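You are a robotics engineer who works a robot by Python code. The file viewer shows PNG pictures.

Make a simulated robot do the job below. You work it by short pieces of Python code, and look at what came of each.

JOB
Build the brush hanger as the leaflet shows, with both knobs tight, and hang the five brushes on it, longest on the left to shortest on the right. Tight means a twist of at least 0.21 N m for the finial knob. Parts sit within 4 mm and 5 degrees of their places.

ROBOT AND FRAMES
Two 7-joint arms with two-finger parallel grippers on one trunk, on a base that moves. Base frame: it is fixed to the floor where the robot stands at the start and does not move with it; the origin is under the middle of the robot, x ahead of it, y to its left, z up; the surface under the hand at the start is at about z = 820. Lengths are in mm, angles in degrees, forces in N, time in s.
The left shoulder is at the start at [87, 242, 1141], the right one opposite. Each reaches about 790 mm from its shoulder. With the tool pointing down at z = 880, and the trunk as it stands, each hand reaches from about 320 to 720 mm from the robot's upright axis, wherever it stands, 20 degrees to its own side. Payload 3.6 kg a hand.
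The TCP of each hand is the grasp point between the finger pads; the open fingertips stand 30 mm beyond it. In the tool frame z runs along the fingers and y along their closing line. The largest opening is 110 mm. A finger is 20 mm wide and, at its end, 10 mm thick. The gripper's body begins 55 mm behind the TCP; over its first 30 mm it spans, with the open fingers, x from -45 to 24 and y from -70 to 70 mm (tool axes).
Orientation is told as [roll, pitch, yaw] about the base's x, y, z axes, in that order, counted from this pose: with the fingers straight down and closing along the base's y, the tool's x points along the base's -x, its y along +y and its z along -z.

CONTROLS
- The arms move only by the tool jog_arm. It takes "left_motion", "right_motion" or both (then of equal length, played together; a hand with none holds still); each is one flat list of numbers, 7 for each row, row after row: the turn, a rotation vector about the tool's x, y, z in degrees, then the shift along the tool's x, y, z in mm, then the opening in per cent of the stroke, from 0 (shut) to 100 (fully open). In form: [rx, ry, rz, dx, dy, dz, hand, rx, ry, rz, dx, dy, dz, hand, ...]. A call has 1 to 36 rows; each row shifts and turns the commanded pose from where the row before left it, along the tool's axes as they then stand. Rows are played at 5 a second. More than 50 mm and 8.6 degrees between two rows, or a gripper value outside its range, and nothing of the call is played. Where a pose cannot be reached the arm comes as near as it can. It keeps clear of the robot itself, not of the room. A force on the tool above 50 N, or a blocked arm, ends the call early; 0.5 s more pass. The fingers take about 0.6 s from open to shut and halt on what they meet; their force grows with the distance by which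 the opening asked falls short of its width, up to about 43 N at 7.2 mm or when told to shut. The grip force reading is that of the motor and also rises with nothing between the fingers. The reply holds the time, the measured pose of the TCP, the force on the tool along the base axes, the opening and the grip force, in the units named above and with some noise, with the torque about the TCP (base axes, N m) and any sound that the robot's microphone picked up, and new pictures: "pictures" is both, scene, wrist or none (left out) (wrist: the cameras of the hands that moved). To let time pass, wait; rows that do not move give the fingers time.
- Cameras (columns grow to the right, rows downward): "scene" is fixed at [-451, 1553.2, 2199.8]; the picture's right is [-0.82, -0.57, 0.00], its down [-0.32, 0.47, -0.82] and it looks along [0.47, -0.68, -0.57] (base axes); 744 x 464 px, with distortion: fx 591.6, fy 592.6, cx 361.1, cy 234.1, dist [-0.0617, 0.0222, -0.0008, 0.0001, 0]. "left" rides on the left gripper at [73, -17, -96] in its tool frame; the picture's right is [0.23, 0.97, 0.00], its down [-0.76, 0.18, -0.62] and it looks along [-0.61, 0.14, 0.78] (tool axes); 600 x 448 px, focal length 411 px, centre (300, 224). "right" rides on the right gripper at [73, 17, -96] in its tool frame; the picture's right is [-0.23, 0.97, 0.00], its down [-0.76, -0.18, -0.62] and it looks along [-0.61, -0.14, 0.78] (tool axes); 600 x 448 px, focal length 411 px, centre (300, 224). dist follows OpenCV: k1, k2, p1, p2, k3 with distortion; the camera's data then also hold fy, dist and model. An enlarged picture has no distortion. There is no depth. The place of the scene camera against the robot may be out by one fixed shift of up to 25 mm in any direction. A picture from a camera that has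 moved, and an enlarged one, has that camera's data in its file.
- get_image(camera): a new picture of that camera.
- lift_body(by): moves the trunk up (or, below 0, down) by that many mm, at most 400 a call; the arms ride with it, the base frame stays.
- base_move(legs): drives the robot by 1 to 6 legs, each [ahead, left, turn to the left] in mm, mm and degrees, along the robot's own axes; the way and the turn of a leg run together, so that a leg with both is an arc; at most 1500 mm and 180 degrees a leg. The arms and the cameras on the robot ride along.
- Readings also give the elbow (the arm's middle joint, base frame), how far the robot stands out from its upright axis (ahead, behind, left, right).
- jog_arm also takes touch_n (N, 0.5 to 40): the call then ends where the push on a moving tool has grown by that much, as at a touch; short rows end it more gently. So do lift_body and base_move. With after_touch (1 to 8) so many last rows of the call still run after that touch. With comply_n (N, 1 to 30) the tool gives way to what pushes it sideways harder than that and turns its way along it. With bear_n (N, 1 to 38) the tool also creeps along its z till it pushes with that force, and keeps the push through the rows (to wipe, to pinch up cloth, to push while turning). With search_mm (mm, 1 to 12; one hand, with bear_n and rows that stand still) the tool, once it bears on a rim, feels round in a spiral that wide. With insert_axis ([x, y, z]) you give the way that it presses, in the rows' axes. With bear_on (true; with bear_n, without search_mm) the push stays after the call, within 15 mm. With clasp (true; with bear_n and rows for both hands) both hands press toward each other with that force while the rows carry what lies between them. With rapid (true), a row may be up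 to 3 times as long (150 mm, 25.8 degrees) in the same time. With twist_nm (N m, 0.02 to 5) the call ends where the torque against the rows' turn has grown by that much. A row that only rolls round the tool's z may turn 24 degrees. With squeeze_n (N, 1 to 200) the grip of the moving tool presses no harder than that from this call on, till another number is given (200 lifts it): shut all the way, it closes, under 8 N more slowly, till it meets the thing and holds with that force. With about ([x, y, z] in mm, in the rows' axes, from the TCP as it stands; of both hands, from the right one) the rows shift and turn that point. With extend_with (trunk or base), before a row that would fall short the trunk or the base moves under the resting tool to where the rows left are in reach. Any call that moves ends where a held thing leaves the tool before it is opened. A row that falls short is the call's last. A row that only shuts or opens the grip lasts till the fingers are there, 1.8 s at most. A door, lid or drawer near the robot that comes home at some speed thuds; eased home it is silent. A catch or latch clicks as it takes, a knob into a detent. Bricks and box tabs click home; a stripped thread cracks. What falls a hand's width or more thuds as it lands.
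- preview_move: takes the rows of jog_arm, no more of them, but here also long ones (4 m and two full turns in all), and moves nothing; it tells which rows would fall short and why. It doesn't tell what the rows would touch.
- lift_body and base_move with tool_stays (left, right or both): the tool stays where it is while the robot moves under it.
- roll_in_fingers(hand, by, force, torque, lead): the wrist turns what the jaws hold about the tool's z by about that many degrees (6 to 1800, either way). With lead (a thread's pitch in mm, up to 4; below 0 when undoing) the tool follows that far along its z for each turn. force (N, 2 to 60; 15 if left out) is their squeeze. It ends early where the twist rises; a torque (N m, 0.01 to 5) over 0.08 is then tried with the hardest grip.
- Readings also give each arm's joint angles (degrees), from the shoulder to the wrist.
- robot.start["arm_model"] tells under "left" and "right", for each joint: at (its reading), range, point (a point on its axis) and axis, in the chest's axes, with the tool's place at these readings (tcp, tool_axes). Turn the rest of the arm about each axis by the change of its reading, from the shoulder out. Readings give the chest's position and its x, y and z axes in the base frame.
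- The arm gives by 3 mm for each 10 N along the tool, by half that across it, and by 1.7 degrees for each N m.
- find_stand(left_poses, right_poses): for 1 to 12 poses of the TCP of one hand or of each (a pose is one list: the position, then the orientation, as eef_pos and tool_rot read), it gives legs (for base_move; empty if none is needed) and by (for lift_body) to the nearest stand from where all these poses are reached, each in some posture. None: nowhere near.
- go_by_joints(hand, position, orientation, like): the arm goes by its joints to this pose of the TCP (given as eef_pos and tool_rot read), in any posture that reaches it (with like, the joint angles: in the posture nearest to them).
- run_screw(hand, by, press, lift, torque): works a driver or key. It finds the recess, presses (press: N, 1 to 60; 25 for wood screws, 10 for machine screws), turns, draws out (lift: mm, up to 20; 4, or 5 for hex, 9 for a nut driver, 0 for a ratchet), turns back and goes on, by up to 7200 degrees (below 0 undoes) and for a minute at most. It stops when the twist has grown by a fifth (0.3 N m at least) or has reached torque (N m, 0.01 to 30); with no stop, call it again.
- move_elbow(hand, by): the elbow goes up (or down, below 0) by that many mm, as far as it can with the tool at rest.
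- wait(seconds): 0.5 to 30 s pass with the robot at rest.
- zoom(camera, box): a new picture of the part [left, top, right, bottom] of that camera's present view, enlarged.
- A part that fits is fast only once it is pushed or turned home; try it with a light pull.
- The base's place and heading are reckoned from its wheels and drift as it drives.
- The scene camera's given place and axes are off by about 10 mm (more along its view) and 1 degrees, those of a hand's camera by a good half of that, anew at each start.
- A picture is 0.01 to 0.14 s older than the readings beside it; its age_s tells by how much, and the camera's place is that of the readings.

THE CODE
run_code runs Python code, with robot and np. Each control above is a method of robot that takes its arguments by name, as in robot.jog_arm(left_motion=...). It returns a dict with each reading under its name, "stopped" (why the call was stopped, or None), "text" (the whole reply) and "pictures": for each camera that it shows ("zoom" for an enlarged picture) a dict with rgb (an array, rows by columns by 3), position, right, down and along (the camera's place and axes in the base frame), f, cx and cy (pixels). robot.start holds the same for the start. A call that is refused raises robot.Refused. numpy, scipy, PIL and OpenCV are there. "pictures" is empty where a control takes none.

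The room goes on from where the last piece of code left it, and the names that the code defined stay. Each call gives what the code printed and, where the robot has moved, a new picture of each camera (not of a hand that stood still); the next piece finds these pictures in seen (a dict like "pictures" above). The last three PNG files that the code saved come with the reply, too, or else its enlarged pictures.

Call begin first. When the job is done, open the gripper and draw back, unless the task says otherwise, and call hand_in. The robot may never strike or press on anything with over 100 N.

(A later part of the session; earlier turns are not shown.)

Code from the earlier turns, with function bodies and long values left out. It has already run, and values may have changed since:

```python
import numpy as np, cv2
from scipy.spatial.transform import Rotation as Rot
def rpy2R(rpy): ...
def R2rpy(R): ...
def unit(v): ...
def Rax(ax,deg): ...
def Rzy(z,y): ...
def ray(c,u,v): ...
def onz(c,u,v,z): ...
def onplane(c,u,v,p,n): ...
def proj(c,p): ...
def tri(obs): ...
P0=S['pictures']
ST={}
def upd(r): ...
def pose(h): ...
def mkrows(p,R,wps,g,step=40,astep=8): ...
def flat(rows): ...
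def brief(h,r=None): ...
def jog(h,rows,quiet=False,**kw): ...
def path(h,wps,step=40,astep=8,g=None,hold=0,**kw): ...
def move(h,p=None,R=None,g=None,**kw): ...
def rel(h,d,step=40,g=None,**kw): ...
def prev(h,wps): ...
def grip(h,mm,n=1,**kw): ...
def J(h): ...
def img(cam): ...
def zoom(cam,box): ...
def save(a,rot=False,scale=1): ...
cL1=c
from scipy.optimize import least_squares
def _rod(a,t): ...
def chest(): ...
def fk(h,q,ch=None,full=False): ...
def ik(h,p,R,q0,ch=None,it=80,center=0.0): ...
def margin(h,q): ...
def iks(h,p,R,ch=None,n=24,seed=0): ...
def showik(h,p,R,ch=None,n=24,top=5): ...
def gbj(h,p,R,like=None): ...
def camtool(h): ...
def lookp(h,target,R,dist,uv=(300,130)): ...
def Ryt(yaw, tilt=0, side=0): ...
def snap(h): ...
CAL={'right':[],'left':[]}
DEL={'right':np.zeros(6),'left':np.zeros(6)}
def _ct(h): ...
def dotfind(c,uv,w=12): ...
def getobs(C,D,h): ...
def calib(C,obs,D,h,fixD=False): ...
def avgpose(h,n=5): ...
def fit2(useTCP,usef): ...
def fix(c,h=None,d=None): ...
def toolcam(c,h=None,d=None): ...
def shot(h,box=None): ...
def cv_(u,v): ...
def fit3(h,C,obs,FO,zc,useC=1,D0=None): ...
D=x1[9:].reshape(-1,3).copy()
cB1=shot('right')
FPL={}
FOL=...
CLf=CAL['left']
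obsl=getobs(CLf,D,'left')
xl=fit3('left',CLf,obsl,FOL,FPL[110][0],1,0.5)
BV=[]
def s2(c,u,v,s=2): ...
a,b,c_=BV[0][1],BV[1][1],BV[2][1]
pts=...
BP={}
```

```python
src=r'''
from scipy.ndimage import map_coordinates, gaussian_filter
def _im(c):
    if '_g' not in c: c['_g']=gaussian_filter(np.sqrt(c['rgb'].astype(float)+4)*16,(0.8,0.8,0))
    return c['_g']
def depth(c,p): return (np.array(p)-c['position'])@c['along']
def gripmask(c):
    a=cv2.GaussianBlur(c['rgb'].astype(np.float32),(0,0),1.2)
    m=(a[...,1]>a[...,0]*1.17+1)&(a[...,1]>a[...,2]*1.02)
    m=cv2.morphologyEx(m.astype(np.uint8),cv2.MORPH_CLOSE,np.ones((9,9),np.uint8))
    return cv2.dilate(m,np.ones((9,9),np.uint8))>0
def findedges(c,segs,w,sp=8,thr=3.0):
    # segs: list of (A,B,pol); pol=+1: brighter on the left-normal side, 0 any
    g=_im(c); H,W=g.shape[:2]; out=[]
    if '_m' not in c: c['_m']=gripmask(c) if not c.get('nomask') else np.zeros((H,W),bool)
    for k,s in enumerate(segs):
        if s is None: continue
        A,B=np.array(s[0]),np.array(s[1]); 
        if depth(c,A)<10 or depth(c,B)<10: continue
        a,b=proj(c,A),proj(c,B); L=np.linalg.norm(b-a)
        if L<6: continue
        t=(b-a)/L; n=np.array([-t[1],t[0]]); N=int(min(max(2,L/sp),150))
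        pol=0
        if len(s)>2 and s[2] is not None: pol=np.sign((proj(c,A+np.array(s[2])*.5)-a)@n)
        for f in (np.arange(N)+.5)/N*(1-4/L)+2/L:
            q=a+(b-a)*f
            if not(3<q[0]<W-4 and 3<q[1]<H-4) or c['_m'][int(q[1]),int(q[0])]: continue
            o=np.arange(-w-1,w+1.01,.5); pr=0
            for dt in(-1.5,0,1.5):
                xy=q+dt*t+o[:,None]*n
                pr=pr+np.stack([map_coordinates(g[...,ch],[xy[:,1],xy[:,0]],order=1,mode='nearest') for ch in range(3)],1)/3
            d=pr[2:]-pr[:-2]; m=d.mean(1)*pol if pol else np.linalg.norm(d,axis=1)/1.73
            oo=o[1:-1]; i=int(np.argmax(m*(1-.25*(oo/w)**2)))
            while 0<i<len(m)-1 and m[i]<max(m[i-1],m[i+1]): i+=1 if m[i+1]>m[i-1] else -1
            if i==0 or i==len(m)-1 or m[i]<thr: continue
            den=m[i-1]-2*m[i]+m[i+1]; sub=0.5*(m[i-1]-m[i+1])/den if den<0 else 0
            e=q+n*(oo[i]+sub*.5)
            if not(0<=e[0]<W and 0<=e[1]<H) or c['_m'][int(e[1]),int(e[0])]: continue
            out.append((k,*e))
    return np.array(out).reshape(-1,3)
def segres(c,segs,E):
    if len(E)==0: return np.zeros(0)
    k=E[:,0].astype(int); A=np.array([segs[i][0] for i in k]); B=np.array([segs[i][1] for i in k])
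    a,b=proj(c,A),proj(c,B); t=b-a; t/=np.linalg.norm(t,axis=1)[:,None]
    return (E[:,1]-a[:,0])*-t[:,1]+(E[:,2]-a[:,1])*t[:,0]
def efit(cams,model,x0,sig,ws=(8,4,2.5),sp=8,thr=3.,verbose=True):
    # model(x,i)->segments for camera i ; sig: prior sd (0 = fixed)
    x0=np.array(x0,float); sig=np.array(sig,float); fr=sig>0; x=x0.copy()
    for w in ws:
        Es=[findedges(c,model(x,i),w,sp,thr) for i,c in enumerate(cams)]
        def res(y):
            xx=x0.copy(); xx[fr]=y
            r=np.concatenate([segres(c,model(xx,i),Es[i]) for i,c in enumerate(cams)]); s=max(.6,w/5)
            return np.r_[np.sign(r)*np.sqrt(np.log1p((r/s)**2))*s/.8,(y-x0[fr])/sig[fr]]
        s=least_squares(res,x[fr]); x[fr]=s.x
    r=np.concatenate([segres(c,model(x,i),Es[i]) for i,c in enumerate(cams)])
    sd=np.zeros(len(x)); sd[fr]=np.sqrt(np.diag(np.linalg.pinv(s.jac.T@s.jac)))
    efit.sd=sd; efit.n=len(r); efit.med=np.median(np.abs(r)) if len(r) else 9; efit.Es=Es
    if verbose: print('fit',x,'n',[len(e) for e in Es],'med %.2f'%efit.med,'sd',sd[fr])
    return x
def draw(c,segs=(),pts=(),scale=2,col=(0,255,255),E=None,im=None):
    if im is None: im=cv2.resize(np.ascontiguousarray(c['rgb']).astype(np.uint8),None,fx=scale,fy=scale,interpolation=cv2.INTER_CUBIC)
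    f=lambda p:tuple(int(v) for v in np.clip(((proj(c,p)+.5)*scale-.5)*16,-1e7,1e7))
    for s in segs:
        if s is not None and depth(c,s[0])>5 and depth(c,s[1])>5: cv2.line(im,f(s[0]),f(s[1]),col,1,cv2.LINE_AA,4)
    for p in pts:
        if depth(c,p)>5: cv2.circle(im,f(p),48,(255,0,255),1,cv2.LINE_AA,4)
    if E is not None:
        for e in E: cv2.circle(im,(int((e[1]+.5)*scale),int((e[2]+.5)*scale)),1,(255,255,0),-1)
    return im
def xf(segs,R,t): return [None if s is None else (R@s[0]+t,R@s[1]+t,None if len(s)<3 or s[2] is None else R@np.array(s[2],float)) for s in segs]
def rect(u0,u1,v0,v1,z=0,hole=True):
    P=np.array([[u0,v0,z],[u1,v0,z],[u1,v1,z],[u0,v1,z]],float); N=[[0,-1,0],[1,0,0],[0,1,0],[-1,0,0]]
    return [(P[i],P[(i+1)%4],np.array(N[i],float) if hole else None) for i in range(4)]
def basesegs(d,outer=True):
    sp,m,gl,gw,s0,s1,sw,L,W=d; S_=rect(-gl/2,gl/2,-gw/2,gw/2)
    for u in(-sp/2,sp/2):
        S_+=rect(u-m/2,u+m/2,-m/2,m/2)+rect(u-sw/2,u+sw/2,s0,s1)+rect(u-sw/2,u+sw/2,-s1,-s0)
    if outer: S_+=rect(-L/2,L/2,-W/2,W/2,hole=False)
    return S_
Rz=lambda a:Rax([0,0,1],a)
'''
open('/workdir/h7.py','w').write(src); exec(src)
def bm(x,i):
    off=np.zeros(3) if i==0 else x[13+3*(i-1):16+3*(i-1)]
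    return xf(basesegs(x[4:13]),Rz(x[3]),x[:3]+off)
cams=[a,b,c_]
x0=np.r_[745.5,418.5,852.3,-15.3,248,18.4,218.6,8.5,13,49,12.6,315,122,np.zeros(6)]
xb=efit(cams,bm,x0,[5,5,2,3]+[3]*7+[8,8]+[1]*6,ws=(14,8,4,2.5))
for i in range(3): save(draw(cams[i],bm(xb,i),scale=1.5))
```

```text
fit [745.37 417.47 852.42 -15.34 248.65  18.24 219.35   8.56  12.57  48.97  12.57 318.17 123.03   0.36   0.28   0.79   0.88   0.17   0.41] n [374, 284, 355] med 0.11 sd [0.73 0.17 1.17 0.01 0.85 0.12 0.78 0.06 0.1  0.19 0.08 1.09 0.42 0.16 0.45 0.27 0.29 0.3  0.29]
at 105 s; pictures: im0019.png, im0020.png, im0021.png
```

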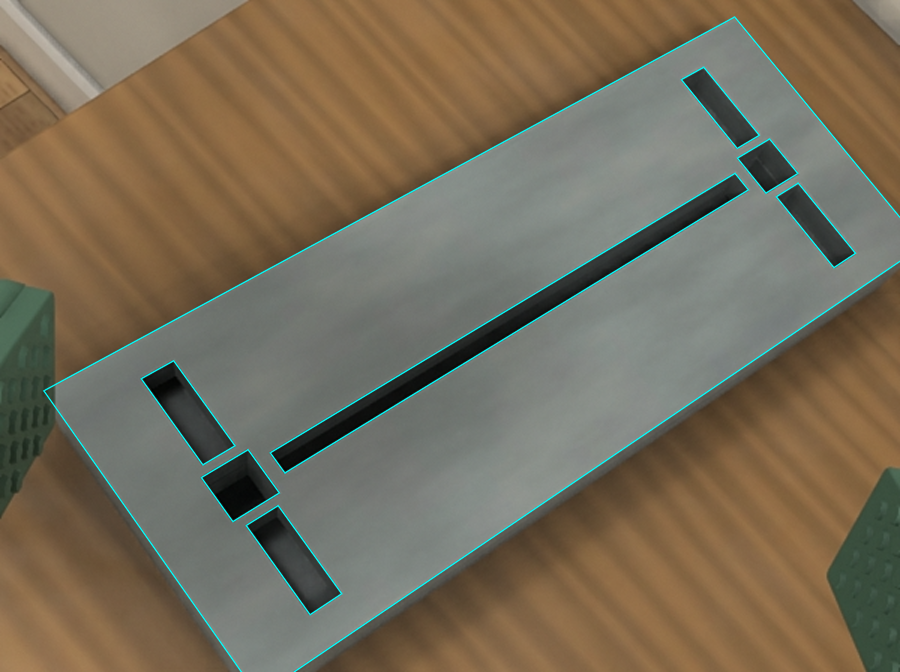

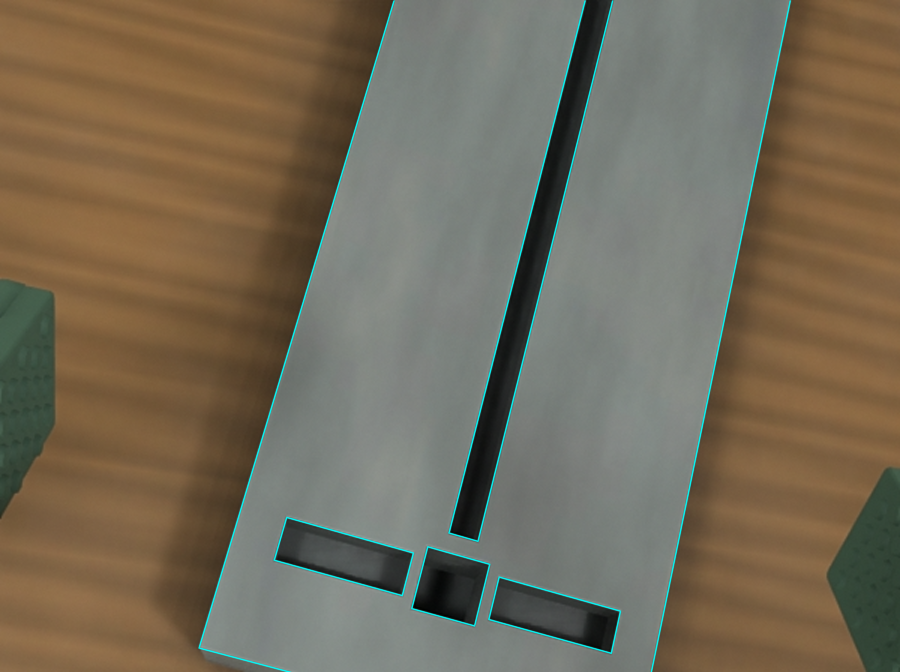

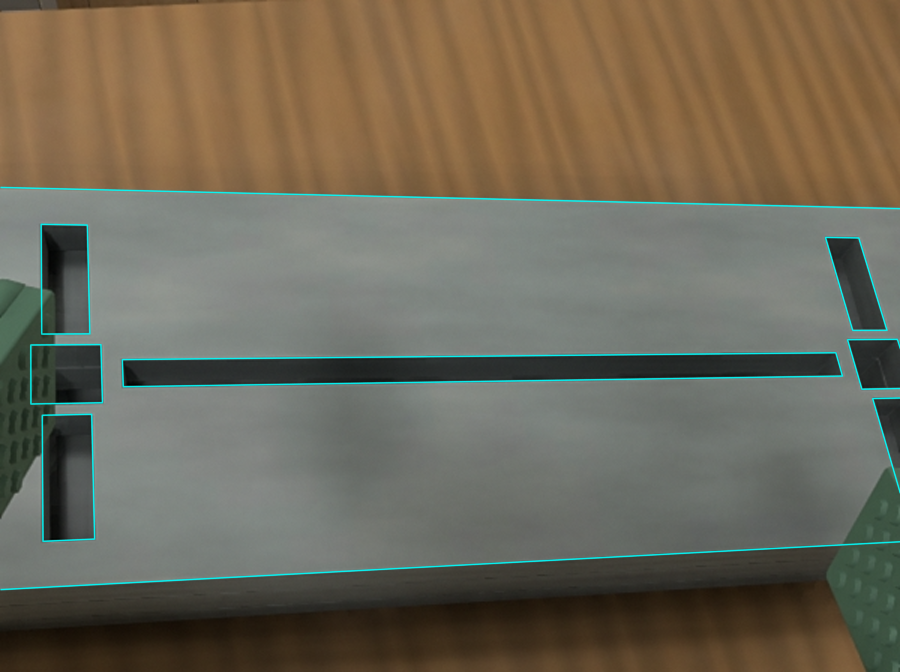

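```python
BD=xb[4:13].copy(); BASE=xb[:4].copy()
move('left',[520,380,1100],Ryt(-180,40),quiet=True)
TV=[]
for yaw,tilt,side,dist,tg in [(-180,45,0,380,[630,-170,840]),(-150,45,0,260,[630,-50,840]),(-200,45,0,260,[600,-300,840]),(-180,75,0,300,[600,-170,840])]:
    R=Ryt(yaw,tilt,side); p=lookp('right',tg,R,dist,(300,130)); t=prev('right',[(p,R)]); print(p,t)
    if 'every row' in t and p[2]>925:
        move('right',p,R,hold=3); TV.append((shot('right'),shot('right',[130,0,470,255])))
for b in TV: save(b[1],scale=2)
```

```text
[ 517.2  -190.2  1075.99] every row is in reach
R t=110 p=[ 517.7 -189.  1075.8] rot=[   0.1   44.9 -179.8] F=[-0.3  0.2  0. ] M=[ 0.   -0.01 -0.02] op=110.0 gf=0.0 
   > right joints allow a turn about the tool's z of: [130.0, -260.0]
[571.83 -93.34 963.73] every row is in reach
R t=111 p=[574.  -95.7 962. ] rot=[   0.3   45.  -149.9] F=[-0.3  0.8 -0.3] M=[-0.02 -0.02  0.  ] op=110.0 gf=0.0 
   > right joints allow a turn about the tool's z of: [160.0, -270.0]
[ 529.41 -283.3   963.73] every row is in reach
R t=114 p=[ 530.6 -282.8  965. ] rot=[ -0.2  44.9 160.1] F=[-0.5 -0.3 -0.1] M=[-0.01  0.01 -0.04] op=110.0 gf=0.1 
   > right joints allow a turn about the tool's z of: [90.0, -270.0]
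[ 445.27 -182.37  936.74] right hand would fall short: row 1 (row 1: joint 3, 5 at its end (1 is at the shoulder); short by 116.0 mm and 31.0 degrees; another posture of the arm reaches the last pose; with extend_with the robot looks for a place from which the rows are in reach)
at 114 s; pictures: scene, right, left, im0022.png, im0023.png, im0024.png
```

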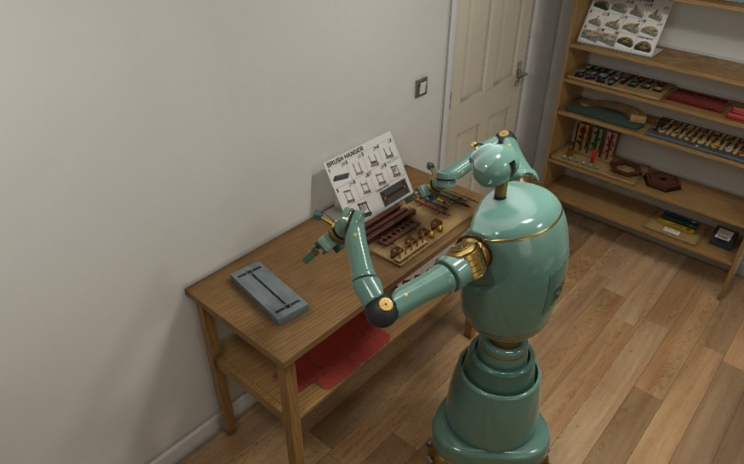

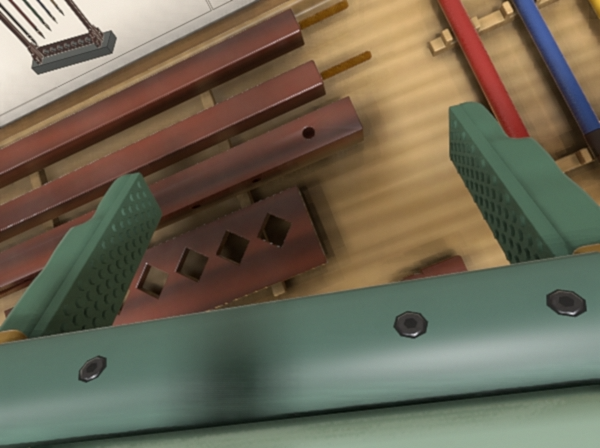

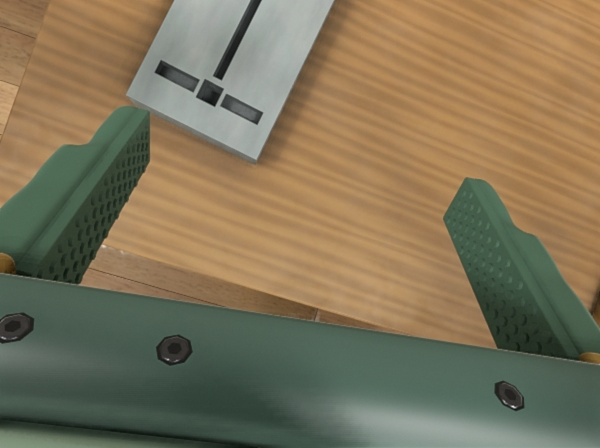

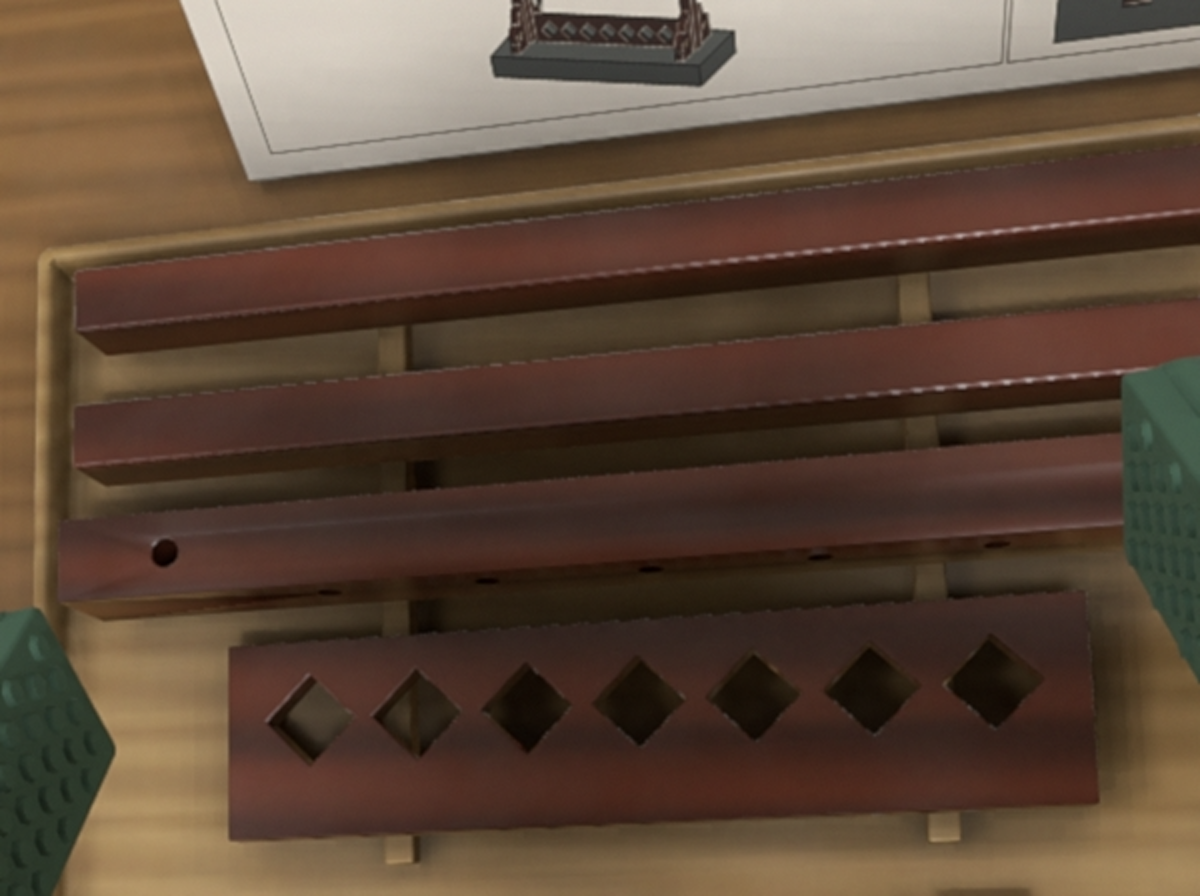

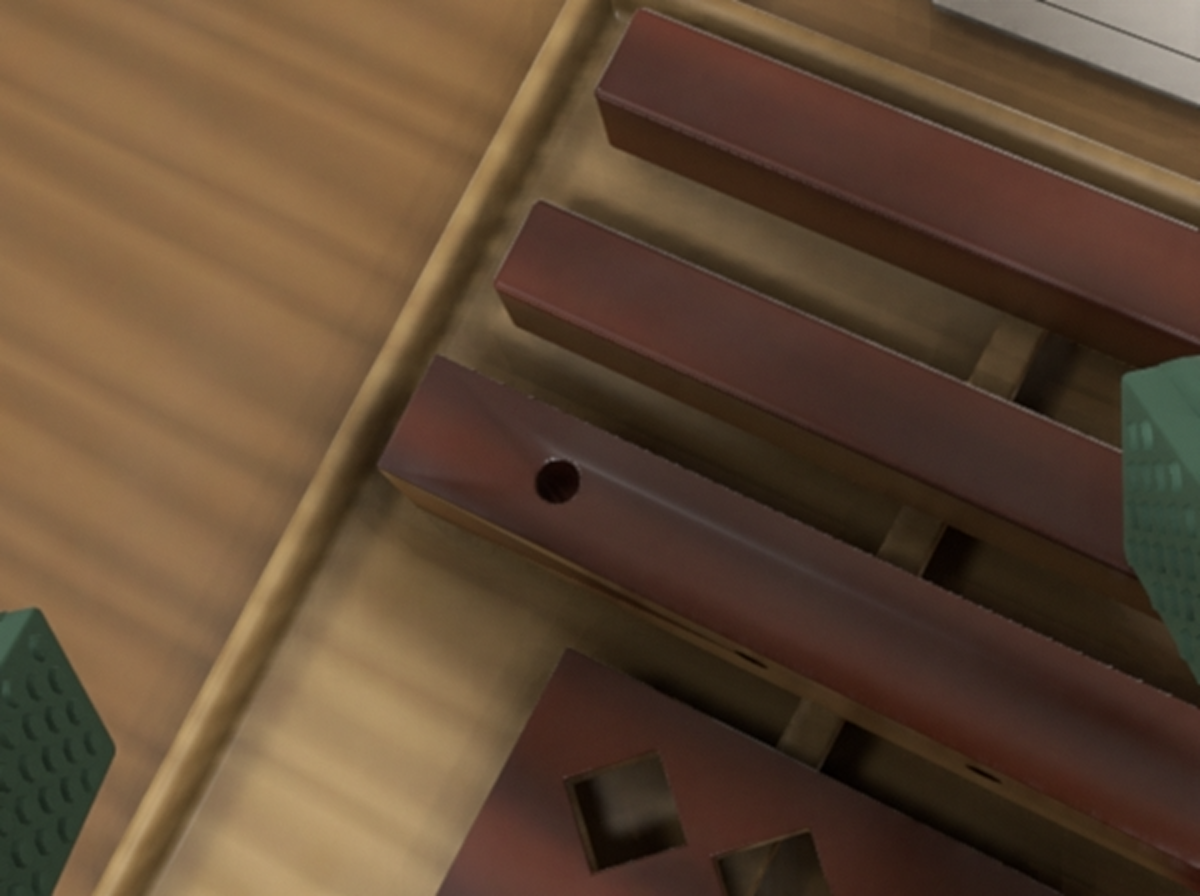

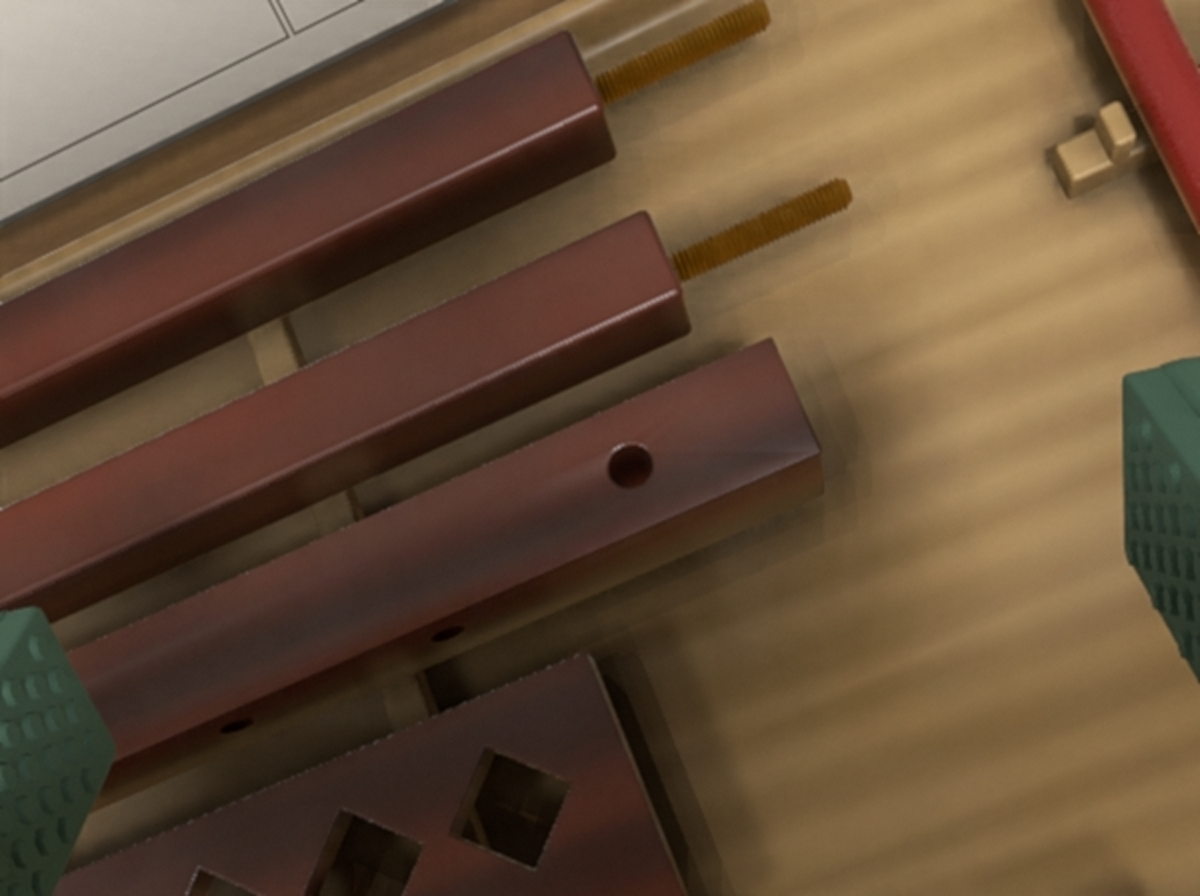

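```python
a,b,c_=[t[1] for t in TV]
pts={'p2_far':[s2(a,76,271),s2(b,641,9)],'p2_near':[s2(a,78,331),s2(b,596,92)],'p2_bot':[s2(a,108,354),s2(b,610,146)],
'p1_far':[s2(a,75,407),s2(b,538,200)],'p1_near':[s2(a,75,468),s2(b,495,285)],'p1_bot':[s2(a,107,485),s2(b,516,325)],
'x_far':[s2(a,60,520),s2(b,437,354)],'x_near':[s2(a,58,602),s2(b,379,467)],'x_hole':[s2(a,164,552),s2(b,557,482)],'peg1':[s2(a,329,592),s2(b,751,658)],'peg5':[s2(a,997,544),s2(c_,447,634)],
'pan1':[s2(a,229,647),s2(b,567,648)],'pan2':[s2(a,1085,589),s2(c_,590,652)]}
for k,o in pts.items(): print(k,*tri(o))
for k,uv in dict(p2=(568,30),p2n=(603,105),p1=(647,210),p1n=(683,289),xf=(771,338),xn=(821,452),xh=(630,465)).items(): print(k,onz(*s2(c_,*uv),848))
for k,uv in dict(s2=(768,13),s1=(849,191)).items(): print(k,onz(*s2(c_,*uv),839))
for k,uv in dict(pn1=(229,840),pn2=(1098,803),leaf=(248,181)).items(): print(k,onz(*s2(a,*uv),838))
print('leaf',tri([s2(a,248,181),s2(b,935,3)]))
```

```text
p2_far [712.05 -35.06 842.71] [0.43 0.43]
p2_near [698.12 -30.48 836.66] [0.32 0.32]
p2_bot [695.78 -32.27 823.67] [0.78 0.78]
p1_far [672.67 -30.34 843.71] [0.53 0.53]
p1_near [654.53 -29.54 846.28] [0.43 0.43]
p1_bot [654.44 -30.08 830.2 ] [0.75 0.75]
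x_far [636.67 -28.69 856.67] [0.76 0.76]
x_near [614.39 -27.08 859.15] [0.41 0.41]
x_hole [622.08 -56.46 857.01] [0.71 0.71]
peg1 [606.38 -95.35 845.84] [0.49 0.49]
peg5 [ 584.15 -262.84  847.9 ] [0.41 0.41]
pan1 [598.53 -64.04 840.85] [0.72 0.72]
pan2 [ 571.13 -282.63  837.86] [0.64 0.64]
p2 [ 669.79 -334.81  848.  ]
p2n [ 653.58 -333.16  848.  ]
p1 [ 631.92 -330.17  848.  ]
p1n [ 615.72 -328.4   848.  ]
xf [ 599.64 -336.83  848.  ]
xn [ 577.56 -333.97  848.  ]
xh [ 593.05 -305.07  848.  ]
s2 [ 657.17 -368.46  839.  ]
s1 [ 619.34 -363.51  839.  ]
pn1 [548.32 -56.58 838.  ]
pn2 [ 519.72 -275.69  838.  ]
leaf [729.19 -86.16 838.  ]
leaf (array([735.79, -82.54, 827.34]), array([0.19, 0.19]))
at 114 s; pictures: none, as the robot has not moved
```

```python
src=r'''
def boxsegs(dim,R,t,cam,mode='all'):
    hx=np.array(dim)/2; cl=R.T@(cam['position']-t); out=[]
    for ax in range(3):
        i,j=[k for k in range(3) if k!=ax]
        for si in(-1,1):
            for sj in(-1,1):
                A=np.zeros(3);A[i]=si*hx[i];A[j]=sj*hx[j];B=A.copy();A[ax]=-hx[ax];B[ax]=hx[ax]
                vi=si*cl[i]>hx[i]; vj=sj*cl[j]>hx[j]
                ok=(vi or vj) if mode=='all' else (vi!=vj)
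                out.append((R@A+t,R@B+t) if ok else None)
    return out
def boxall(dim,R,t):
    hx=np.array(dim)/2; out=[]
    for ax in range(3):
        i,j=[k for k in range(3) if k!=ax]
        for si in(-1,1):
            for sj in(-1,1):
                A=np.zeros(3);A[i]=si*hx[i];A[j]=sj*hx[j];B=A.copy();A[ax]=-hx[ax];B[ax]=hx[ax]
                out.append((R@A+t,R@B+t))
    return out
def vis(dim,R,t,cam,mode='all'): return [s is not None for s in boxsegs(dim,R,t,cam,mode)]
def sel(segs,m): return [s if k else None for s,k in zip(segs,m)]
'''
open('/workdir/h8.py','w').write(src); exec(src)
# refine each calibration view's position with the dots
def refine(c,h):
    c=fix(c,h); ob=[(j,dotfind(c,proj(c,D[j]))) for j in range(4)]; ob=[(j,f) for j,f in ob if f is not None and np.linalg.norm(f-proj(c,D[j]))<6]
    if len(ob)<2: return c
    def res(x):
        cc=dict(c,position=c['position']+x); return np.r_[np.concatenate([proj(cc,D[j])-f for j,f in ob])/.3,x/.7]
    return dict(c,position=c['position']+least_squares(res,np.zeros(3)).x)
AV=[refine(c,'right') for c in CAL['right']]+[refine(c,'left') for c in CAL['left']]+[fix(P0['right'],'right'),cB1,fix(cL1,'right')]+[t[0] for t in TV]
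Bx={}
for name,x0 in dict(post1=[643.5,-180,840,82.65,302,17.6,17.6],post2=[681.5,-185,840,82.65,302,17.6,17.6],bar=[607.5,-182,843,82.65,308,22,22],panel=[559.5,-170,835,82.65,219,51,8]).items():
    x0=np.array(x0); V=[vis(x0[4:],Rz(x0[3]),x0[:3],c,'sil' if name!='panel' else 'all') for c in AV]
    mod=lambda x,i: sel(boxall(x[4:],Rz(x[3]),x[:3]),V[i])
    Bx[name]=efit(AV,mod,x0,[3,4,4,1,6,1.5,1.5],ws=(5,3,2),sp=12,verbose=False); print(name,Bx[name],efit.med,efit.sd)
def trayim(c,scale=2):
    S_=[]
    for x in Bx.values(): S_+=boxsegs(x[4:],Rz(x[3]),x[:3],c)
    return draw(c,S_,scale=scale)
save(trayim(AV[19]));save(trayim(TV[1][1]));save(trayim(TV[2][1]))
```

```text
post1 [ 642.08 -179.69  843.24   82.61  297.76   17.66   16.43] 0.38722328848093024 [0.08 0.16 0.19 0.02 0.36 0.14 0.32]
post2 [ 680.41 -185.02  841.52   82.61  299.22   18.3    15.31] 0.4808528352193946 [0.15 0.16 0.26 0.03 0.34 0.26 0.46]
bar [ 605.9  -179.97  846.15   82.63  308.52   21.71   23.6 ] 0.3186612037108496 [0.04 0.14 0.11 0.02 0.3  0.1  0.26]
panel [ 559.   -169.24  837.51   82.61  219.28   51.69    6.68] 0.26901398410750826 [0.02 0.06 0.11 0.02 0.13 0.05 0.21]
at 114 s; pictures: im0025.png, im0026.png, im0027.png
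```

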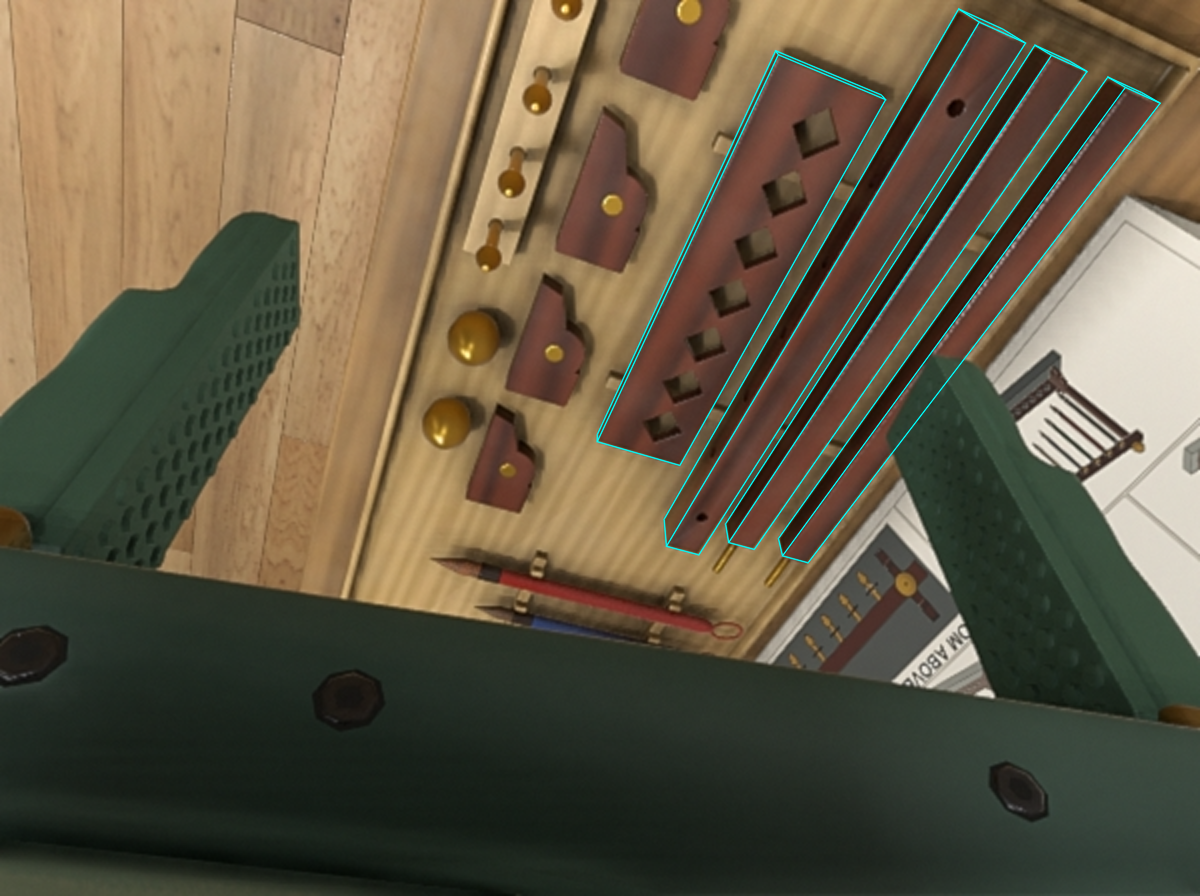

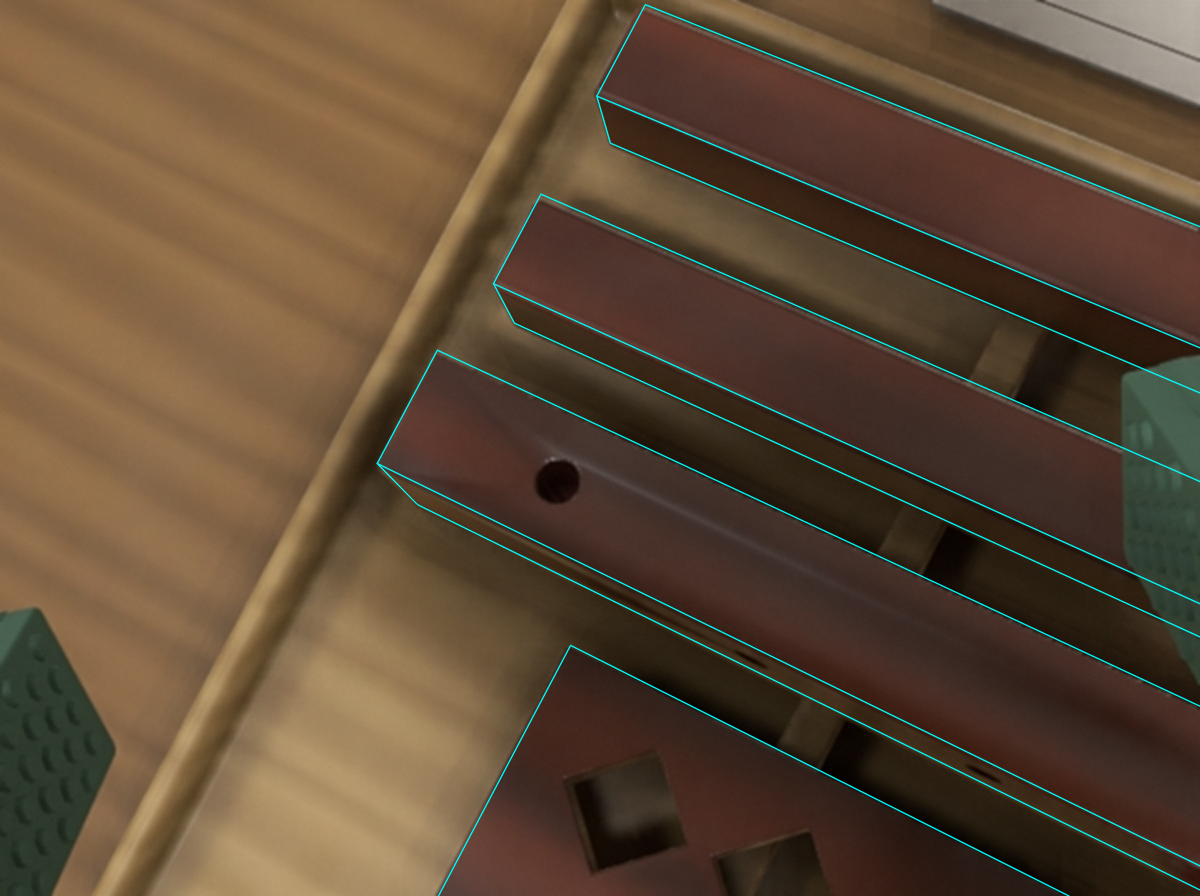

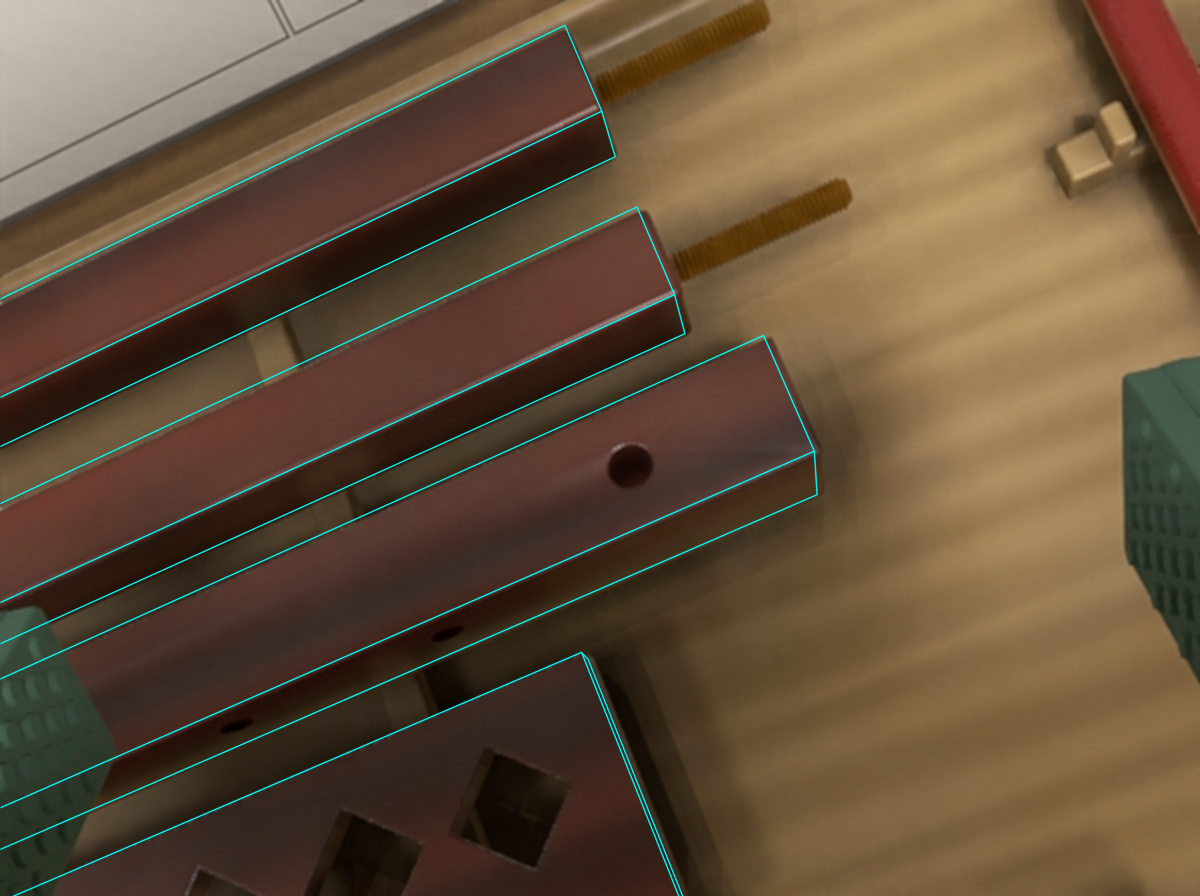

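```python
move('right',[500,-300,1120],Ryt(-180,20),quiet=True)
move('left',[520,300,1120],Ryt(-180,20),quiet=True)
TR=[]
def lift(by,**kw):
    r=upd(robot.lift_body(by=by,**kw)); cp,cR=chest(); 
    print('lift',by,r['stopped'],cp,'bow %.1f'%np.degrees(np.arctan2(-cR[2,0],cR[2,2])),ST['trunk travel left (down, up)'],pose('left')[0],pose('right')[0],ST['stands out']); TR.append((cp,cR)); return r
for by in (60,-60,-30,-30,60): r=lift(by)
print(r['text'])
```

```text
lift 60 None [  49.4   -0.6 1202.1] bow 7.8 [-318.0, 445.0] [ 521.1  298.8 1178.5] [ 500.8 -298.5 1178.2] [576.0, 270.0, 554.0, 560.0]
lift -60 None [  67.3    1.4 1143.8] bow 10.8 [-258.0, 505.0] [ 519.9  299.  1121.1] [ 500.  -297.7 1121.1] [574.0, 270.0, 563.0, 569.0]
lift -30 None [  76.     0.4 1119.2] bow 12.4 [-228.0, 535.0] [ 519.1  298.5 1089.3] [ 498.8 -297.9 1090.8] [574.0, 270.0, 567.0, 574.0]
lift -30 None [  91.2   -2.  1088.3] bow 14.6 [-198.0, 565.0] [ 520.5  299.3 1060.5] [ 498.8 -297.8 1060.7] [575.0, 270.0, 572.0, 578.0]
lift 60 None [  69.7    0.1 1144.9] bow 10.9 [-258.0, 505.0] [ 521.5  299.  1117.3] [ 499.9 -297.9 1118. ] [577.0, 270.0, 563.0, 570.0]
time: 121.8
left_eef_pos: [521.5, 299.0, 1117.3]
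left_tool_rot: [-0.4, 20.2, 179.9]
left_contact_force: [0.2, -0.7, 0.0]
left_moment: [0.01, 0.02, 0.02]
left_opening: 109.8
left_grip_force: 0.0
left_joint angles: [107.4, 57.4, -69.0, 107.4, 130.5, -126.6, -87.0]
left_elbow: [276.1, 489.7, 1174.5]
right_eef_pos: [499.9, -297.9, 1118.0]
right_tool_rot: [0.1, 20.1, 179.7]
right_contact_force: [-0.9, -0.9, -0.1]
right_moment: [0.01, 0.03, -0.01]
right_opening: 110.0
right_grip_force: 0.0
right_joint angles: [111.0, 60.3, -72.6, 112.0, -135.0, 124.5, 7.5]
right_elbow: [261.2, -499.4, 1182.3]
trunk travel left (down, up): [-258.0, 505.0]
robot x, y, heading: [1.9, 1.4, 0.3]
stands out: [577.0, 270.0, 563.0, 570.0]
chest position: [69.7, 0.1, 1144.9]
chest axes: [[0.9821, 0.0, -0.1884], [0.0, 1.0, -0.0001], [0.1884, 0.0001, 0.9821]]
at 122 s; pictures: scene, right, left
```

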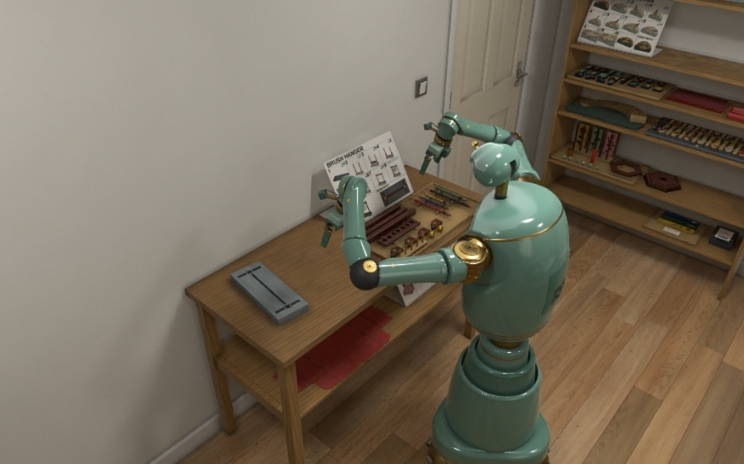

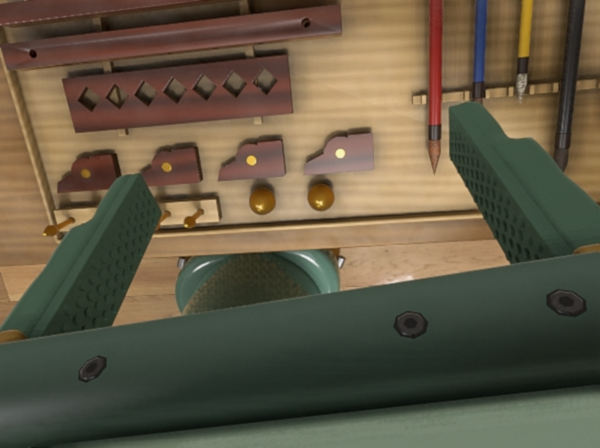

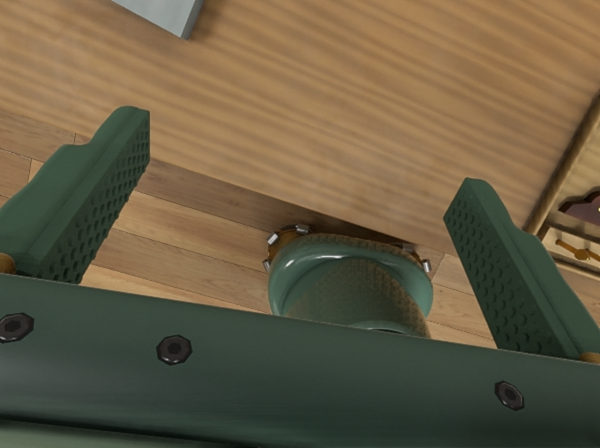

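```python
cl=shot('left'); cr=shot('right')
print('edge',onz(cl,160,166,820),onz(cl,430,244,820),onz(cr,170,259,820),onz(cr,470,238,820))
print('left end',onz(*s2(BV[2][1],0,20),820),onz(*s2(BV[2][1],350,1),820), 'back',onz(BV[2][0],489,5,820),onz(BV[2][0],598,200,820))
def drive(legs,**kw):
    r=upd(robot.base_move(legs=[[float(v) for v in l] for l in legs],**kw)); print('drive',ST['robot x, y, heading'],r['stopped'],'t',ST['time']); return r
def goto(x,y,hd=None,**kw):
    x0,y0,h0=ST['robot x, y, heading']; d=Rz(-h0)@np.array([x-x0,y-y0,0]); legs=[[d[0],d[1],0]]
    if hd is not None and abs(hd-h0)>1: legs.append([0,0,hd-h0])
    return drive(legs,**kw)
r=goto(110,200); brief('left',r); brief('right')
```

```text
edge [455.99 412.02 820.  ] [427.74 114.87 820.  ] [391.48 -99.19 820.  ] [ 354.22 -427.56  820.  ]
left end [646.03 612.75 820.  ] [736.47 602.41 820.  ] back [1023.6   541.15  820.  ] [999.91 295.53 820.  ]
drive [113.8, 200.9, 0.2] None t 124.2
L t=124 p=[ 631.8  498.9 1119.2] rot=[  -0.2   20.3 -180. ] F=[ 0.3 -0.5 -0.2] M=[-0.02  0.01  0.01] op=109.8 gf=0.0 
R t=124 p=[ 613.7  -97.7 1119.2] rot=[  0.1  20.1 179.8] F=[ 0.3 -0.4 -0.3] M=[-0.03  0.02 -0.02] op=110.0 gf=0.1
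at 124 s; pictures: scene, right, left
```

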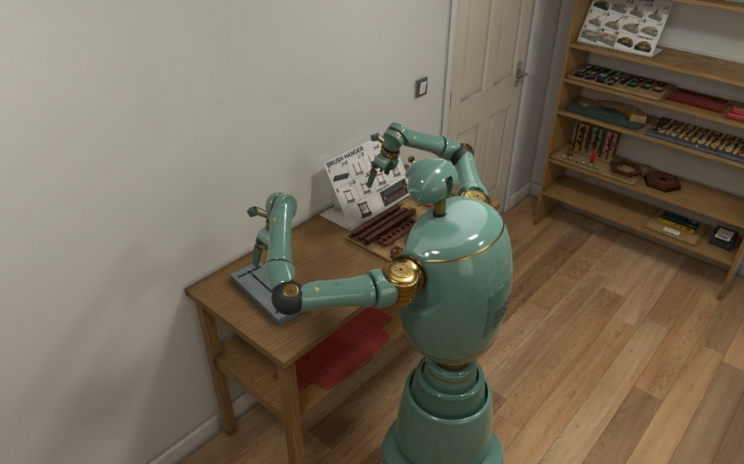

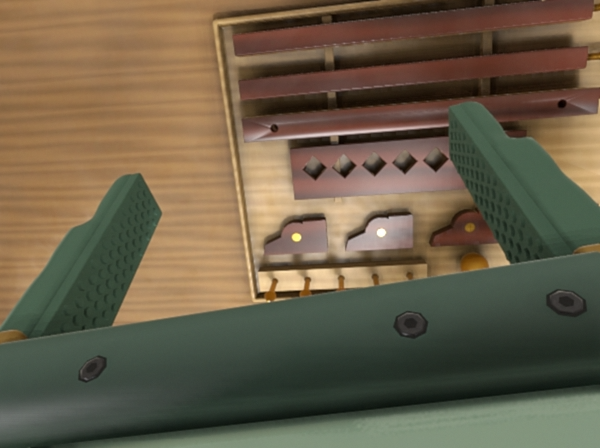

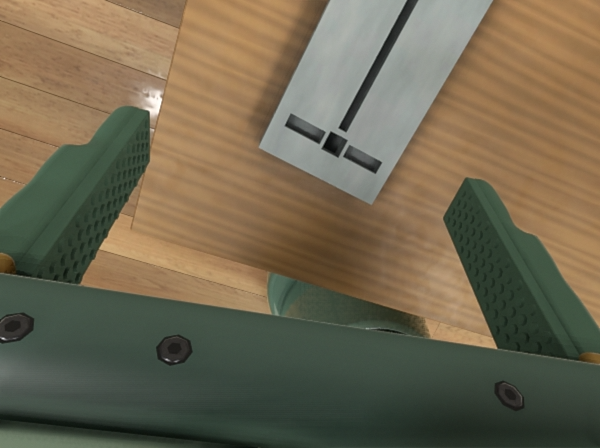

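```python
src=r'''
def bsegs(B,outer=True): return xf(basesegs(BD,outer),Rz(B[3]),np.array(B[:3]))
def fitbase(cams,B,sig=(8,8,1.5,2),ws=(12,6,3,2),outer=True,verbose=True,thr=3.):
    return efit(cams,lambda x,i:bsegs(x,outer),B,sig,ws,verbose=verbose,thr=thr)
def searchbase(c,B,rng=40,arng=15):
    g=_im(c).mean(2); best=None
    pts=[];ns=[]
    for s in basesegs(BD,False):
        L=np.linalg.norm(s[1]-s[0])
        for f in (np.arange(max(1,int(L/9)))+.5)/max(1,int(L/9)): pts.append(s[0]+(s[1]-s[0])*f); ns.append(s[2])
    pts=np.array(pts);ns=np.array(ns); H,W=g.shape
    def val(P):
        uv=np.round(proj(c,P)).astype(int); ok=(uv[...,0]>=0)&(uv[...,0]<W)&(uv[...,1]>=0)&(uv[...,1]<H)
        return np.where(ok,g[np.clip(uv[...,1],0,H-1),np.clip(uv[...,0],0,W-1)],np.nan)
    gx=np.arange(-rng,rng+.1,2.); G=np.array([[a,b,0] for a in gx for b in gx])+B[:3]
    for da in np.arange(-arng,arng+.1,1):
        R=Rz(B[3]+da); o=(pts+2*ns)@R.T; i=(pts-2.5*ns)@R.T
        sc=np.nan_to_num(np.clip(val(G[:,None]+o)-val(G[:,None]+i),-30,40)).sum(1); k=np.argmax(sc)
        if best is None or sc[k]>best[0]: best=(sc[k]/len(pts)*len(pts),np.r_[G[k],B[3]+da])
    return best[1]
def go(h,p,R,tol=1.5,n=2,**kw):
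    r=move(h,p,R,quiet=True,**kw)
    for i in range(n):
        if r['stopped']: break
        pp,RR=pose(h)
        if np.linalg.norm(pp-p)<tol and np.degrees(Rot.from_matrix(RR.T@R).magnitude())<.4: break
        r=move(h,p,R,quiet=True,**{k:v for k,v in kw.items() if k!='g'})
    brief(h,r); return r
def okpath(h,wps):
    t=prev(h,wps); ok='every row is in reach' in t
    if not ok: print('PREVIEW',h,t)
    return ok
'''
open('/workdir/h9.py','w').write(src); exec(src)
cl=shot('left'); cr=shot('right')
for j in (2,3): 
    f=dotfind(cr,proj(cr,D[j])); print(onz(cr,*f,837.2)-D[j] if f is not None else None)
B=searchbase(cl,BASE,12,2); print(B); B=fitbase([cl],B)
R=Ryt(-130,62); p=lookp('right',[660,350,850],R,480,(300,110)); print(p)
if okpath('right',[(p,R)]): move('right',p,R,hold=2)
cr=shot('right'); B2=fitbase([cr],searchbase(cr,B,10,2)); save(draw(cr,bsegs(B2)))
```

```text
[ 1.56 -1.27  0.  ]
[ 1.57 -1.38  0.  ]
[745.37 415.47 852.42 -16.34]
fit [746.56 417.07 854.09 -15.49] n [133] med 0.11 sd [0.16 0.18 0.61 0.09]
[ 516.33  139.21 1109.28]
PREVIEW right right hand would fall short: row 1 (row 1: joint 4 at its end (1 is at the shoulder); short by 62.0 mm and 15.0 degrees; the last pose is in reach with the trunk moved by 100.0 mm; with extend_with the robot looks for a place from which the rows are in reach)
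fit [736.56 407.07 854.09 -17.49] n [0] med 9.00 sd [8.  8.  1.5 2. ]
at 124 s; pictures: scene, im0028.png
```

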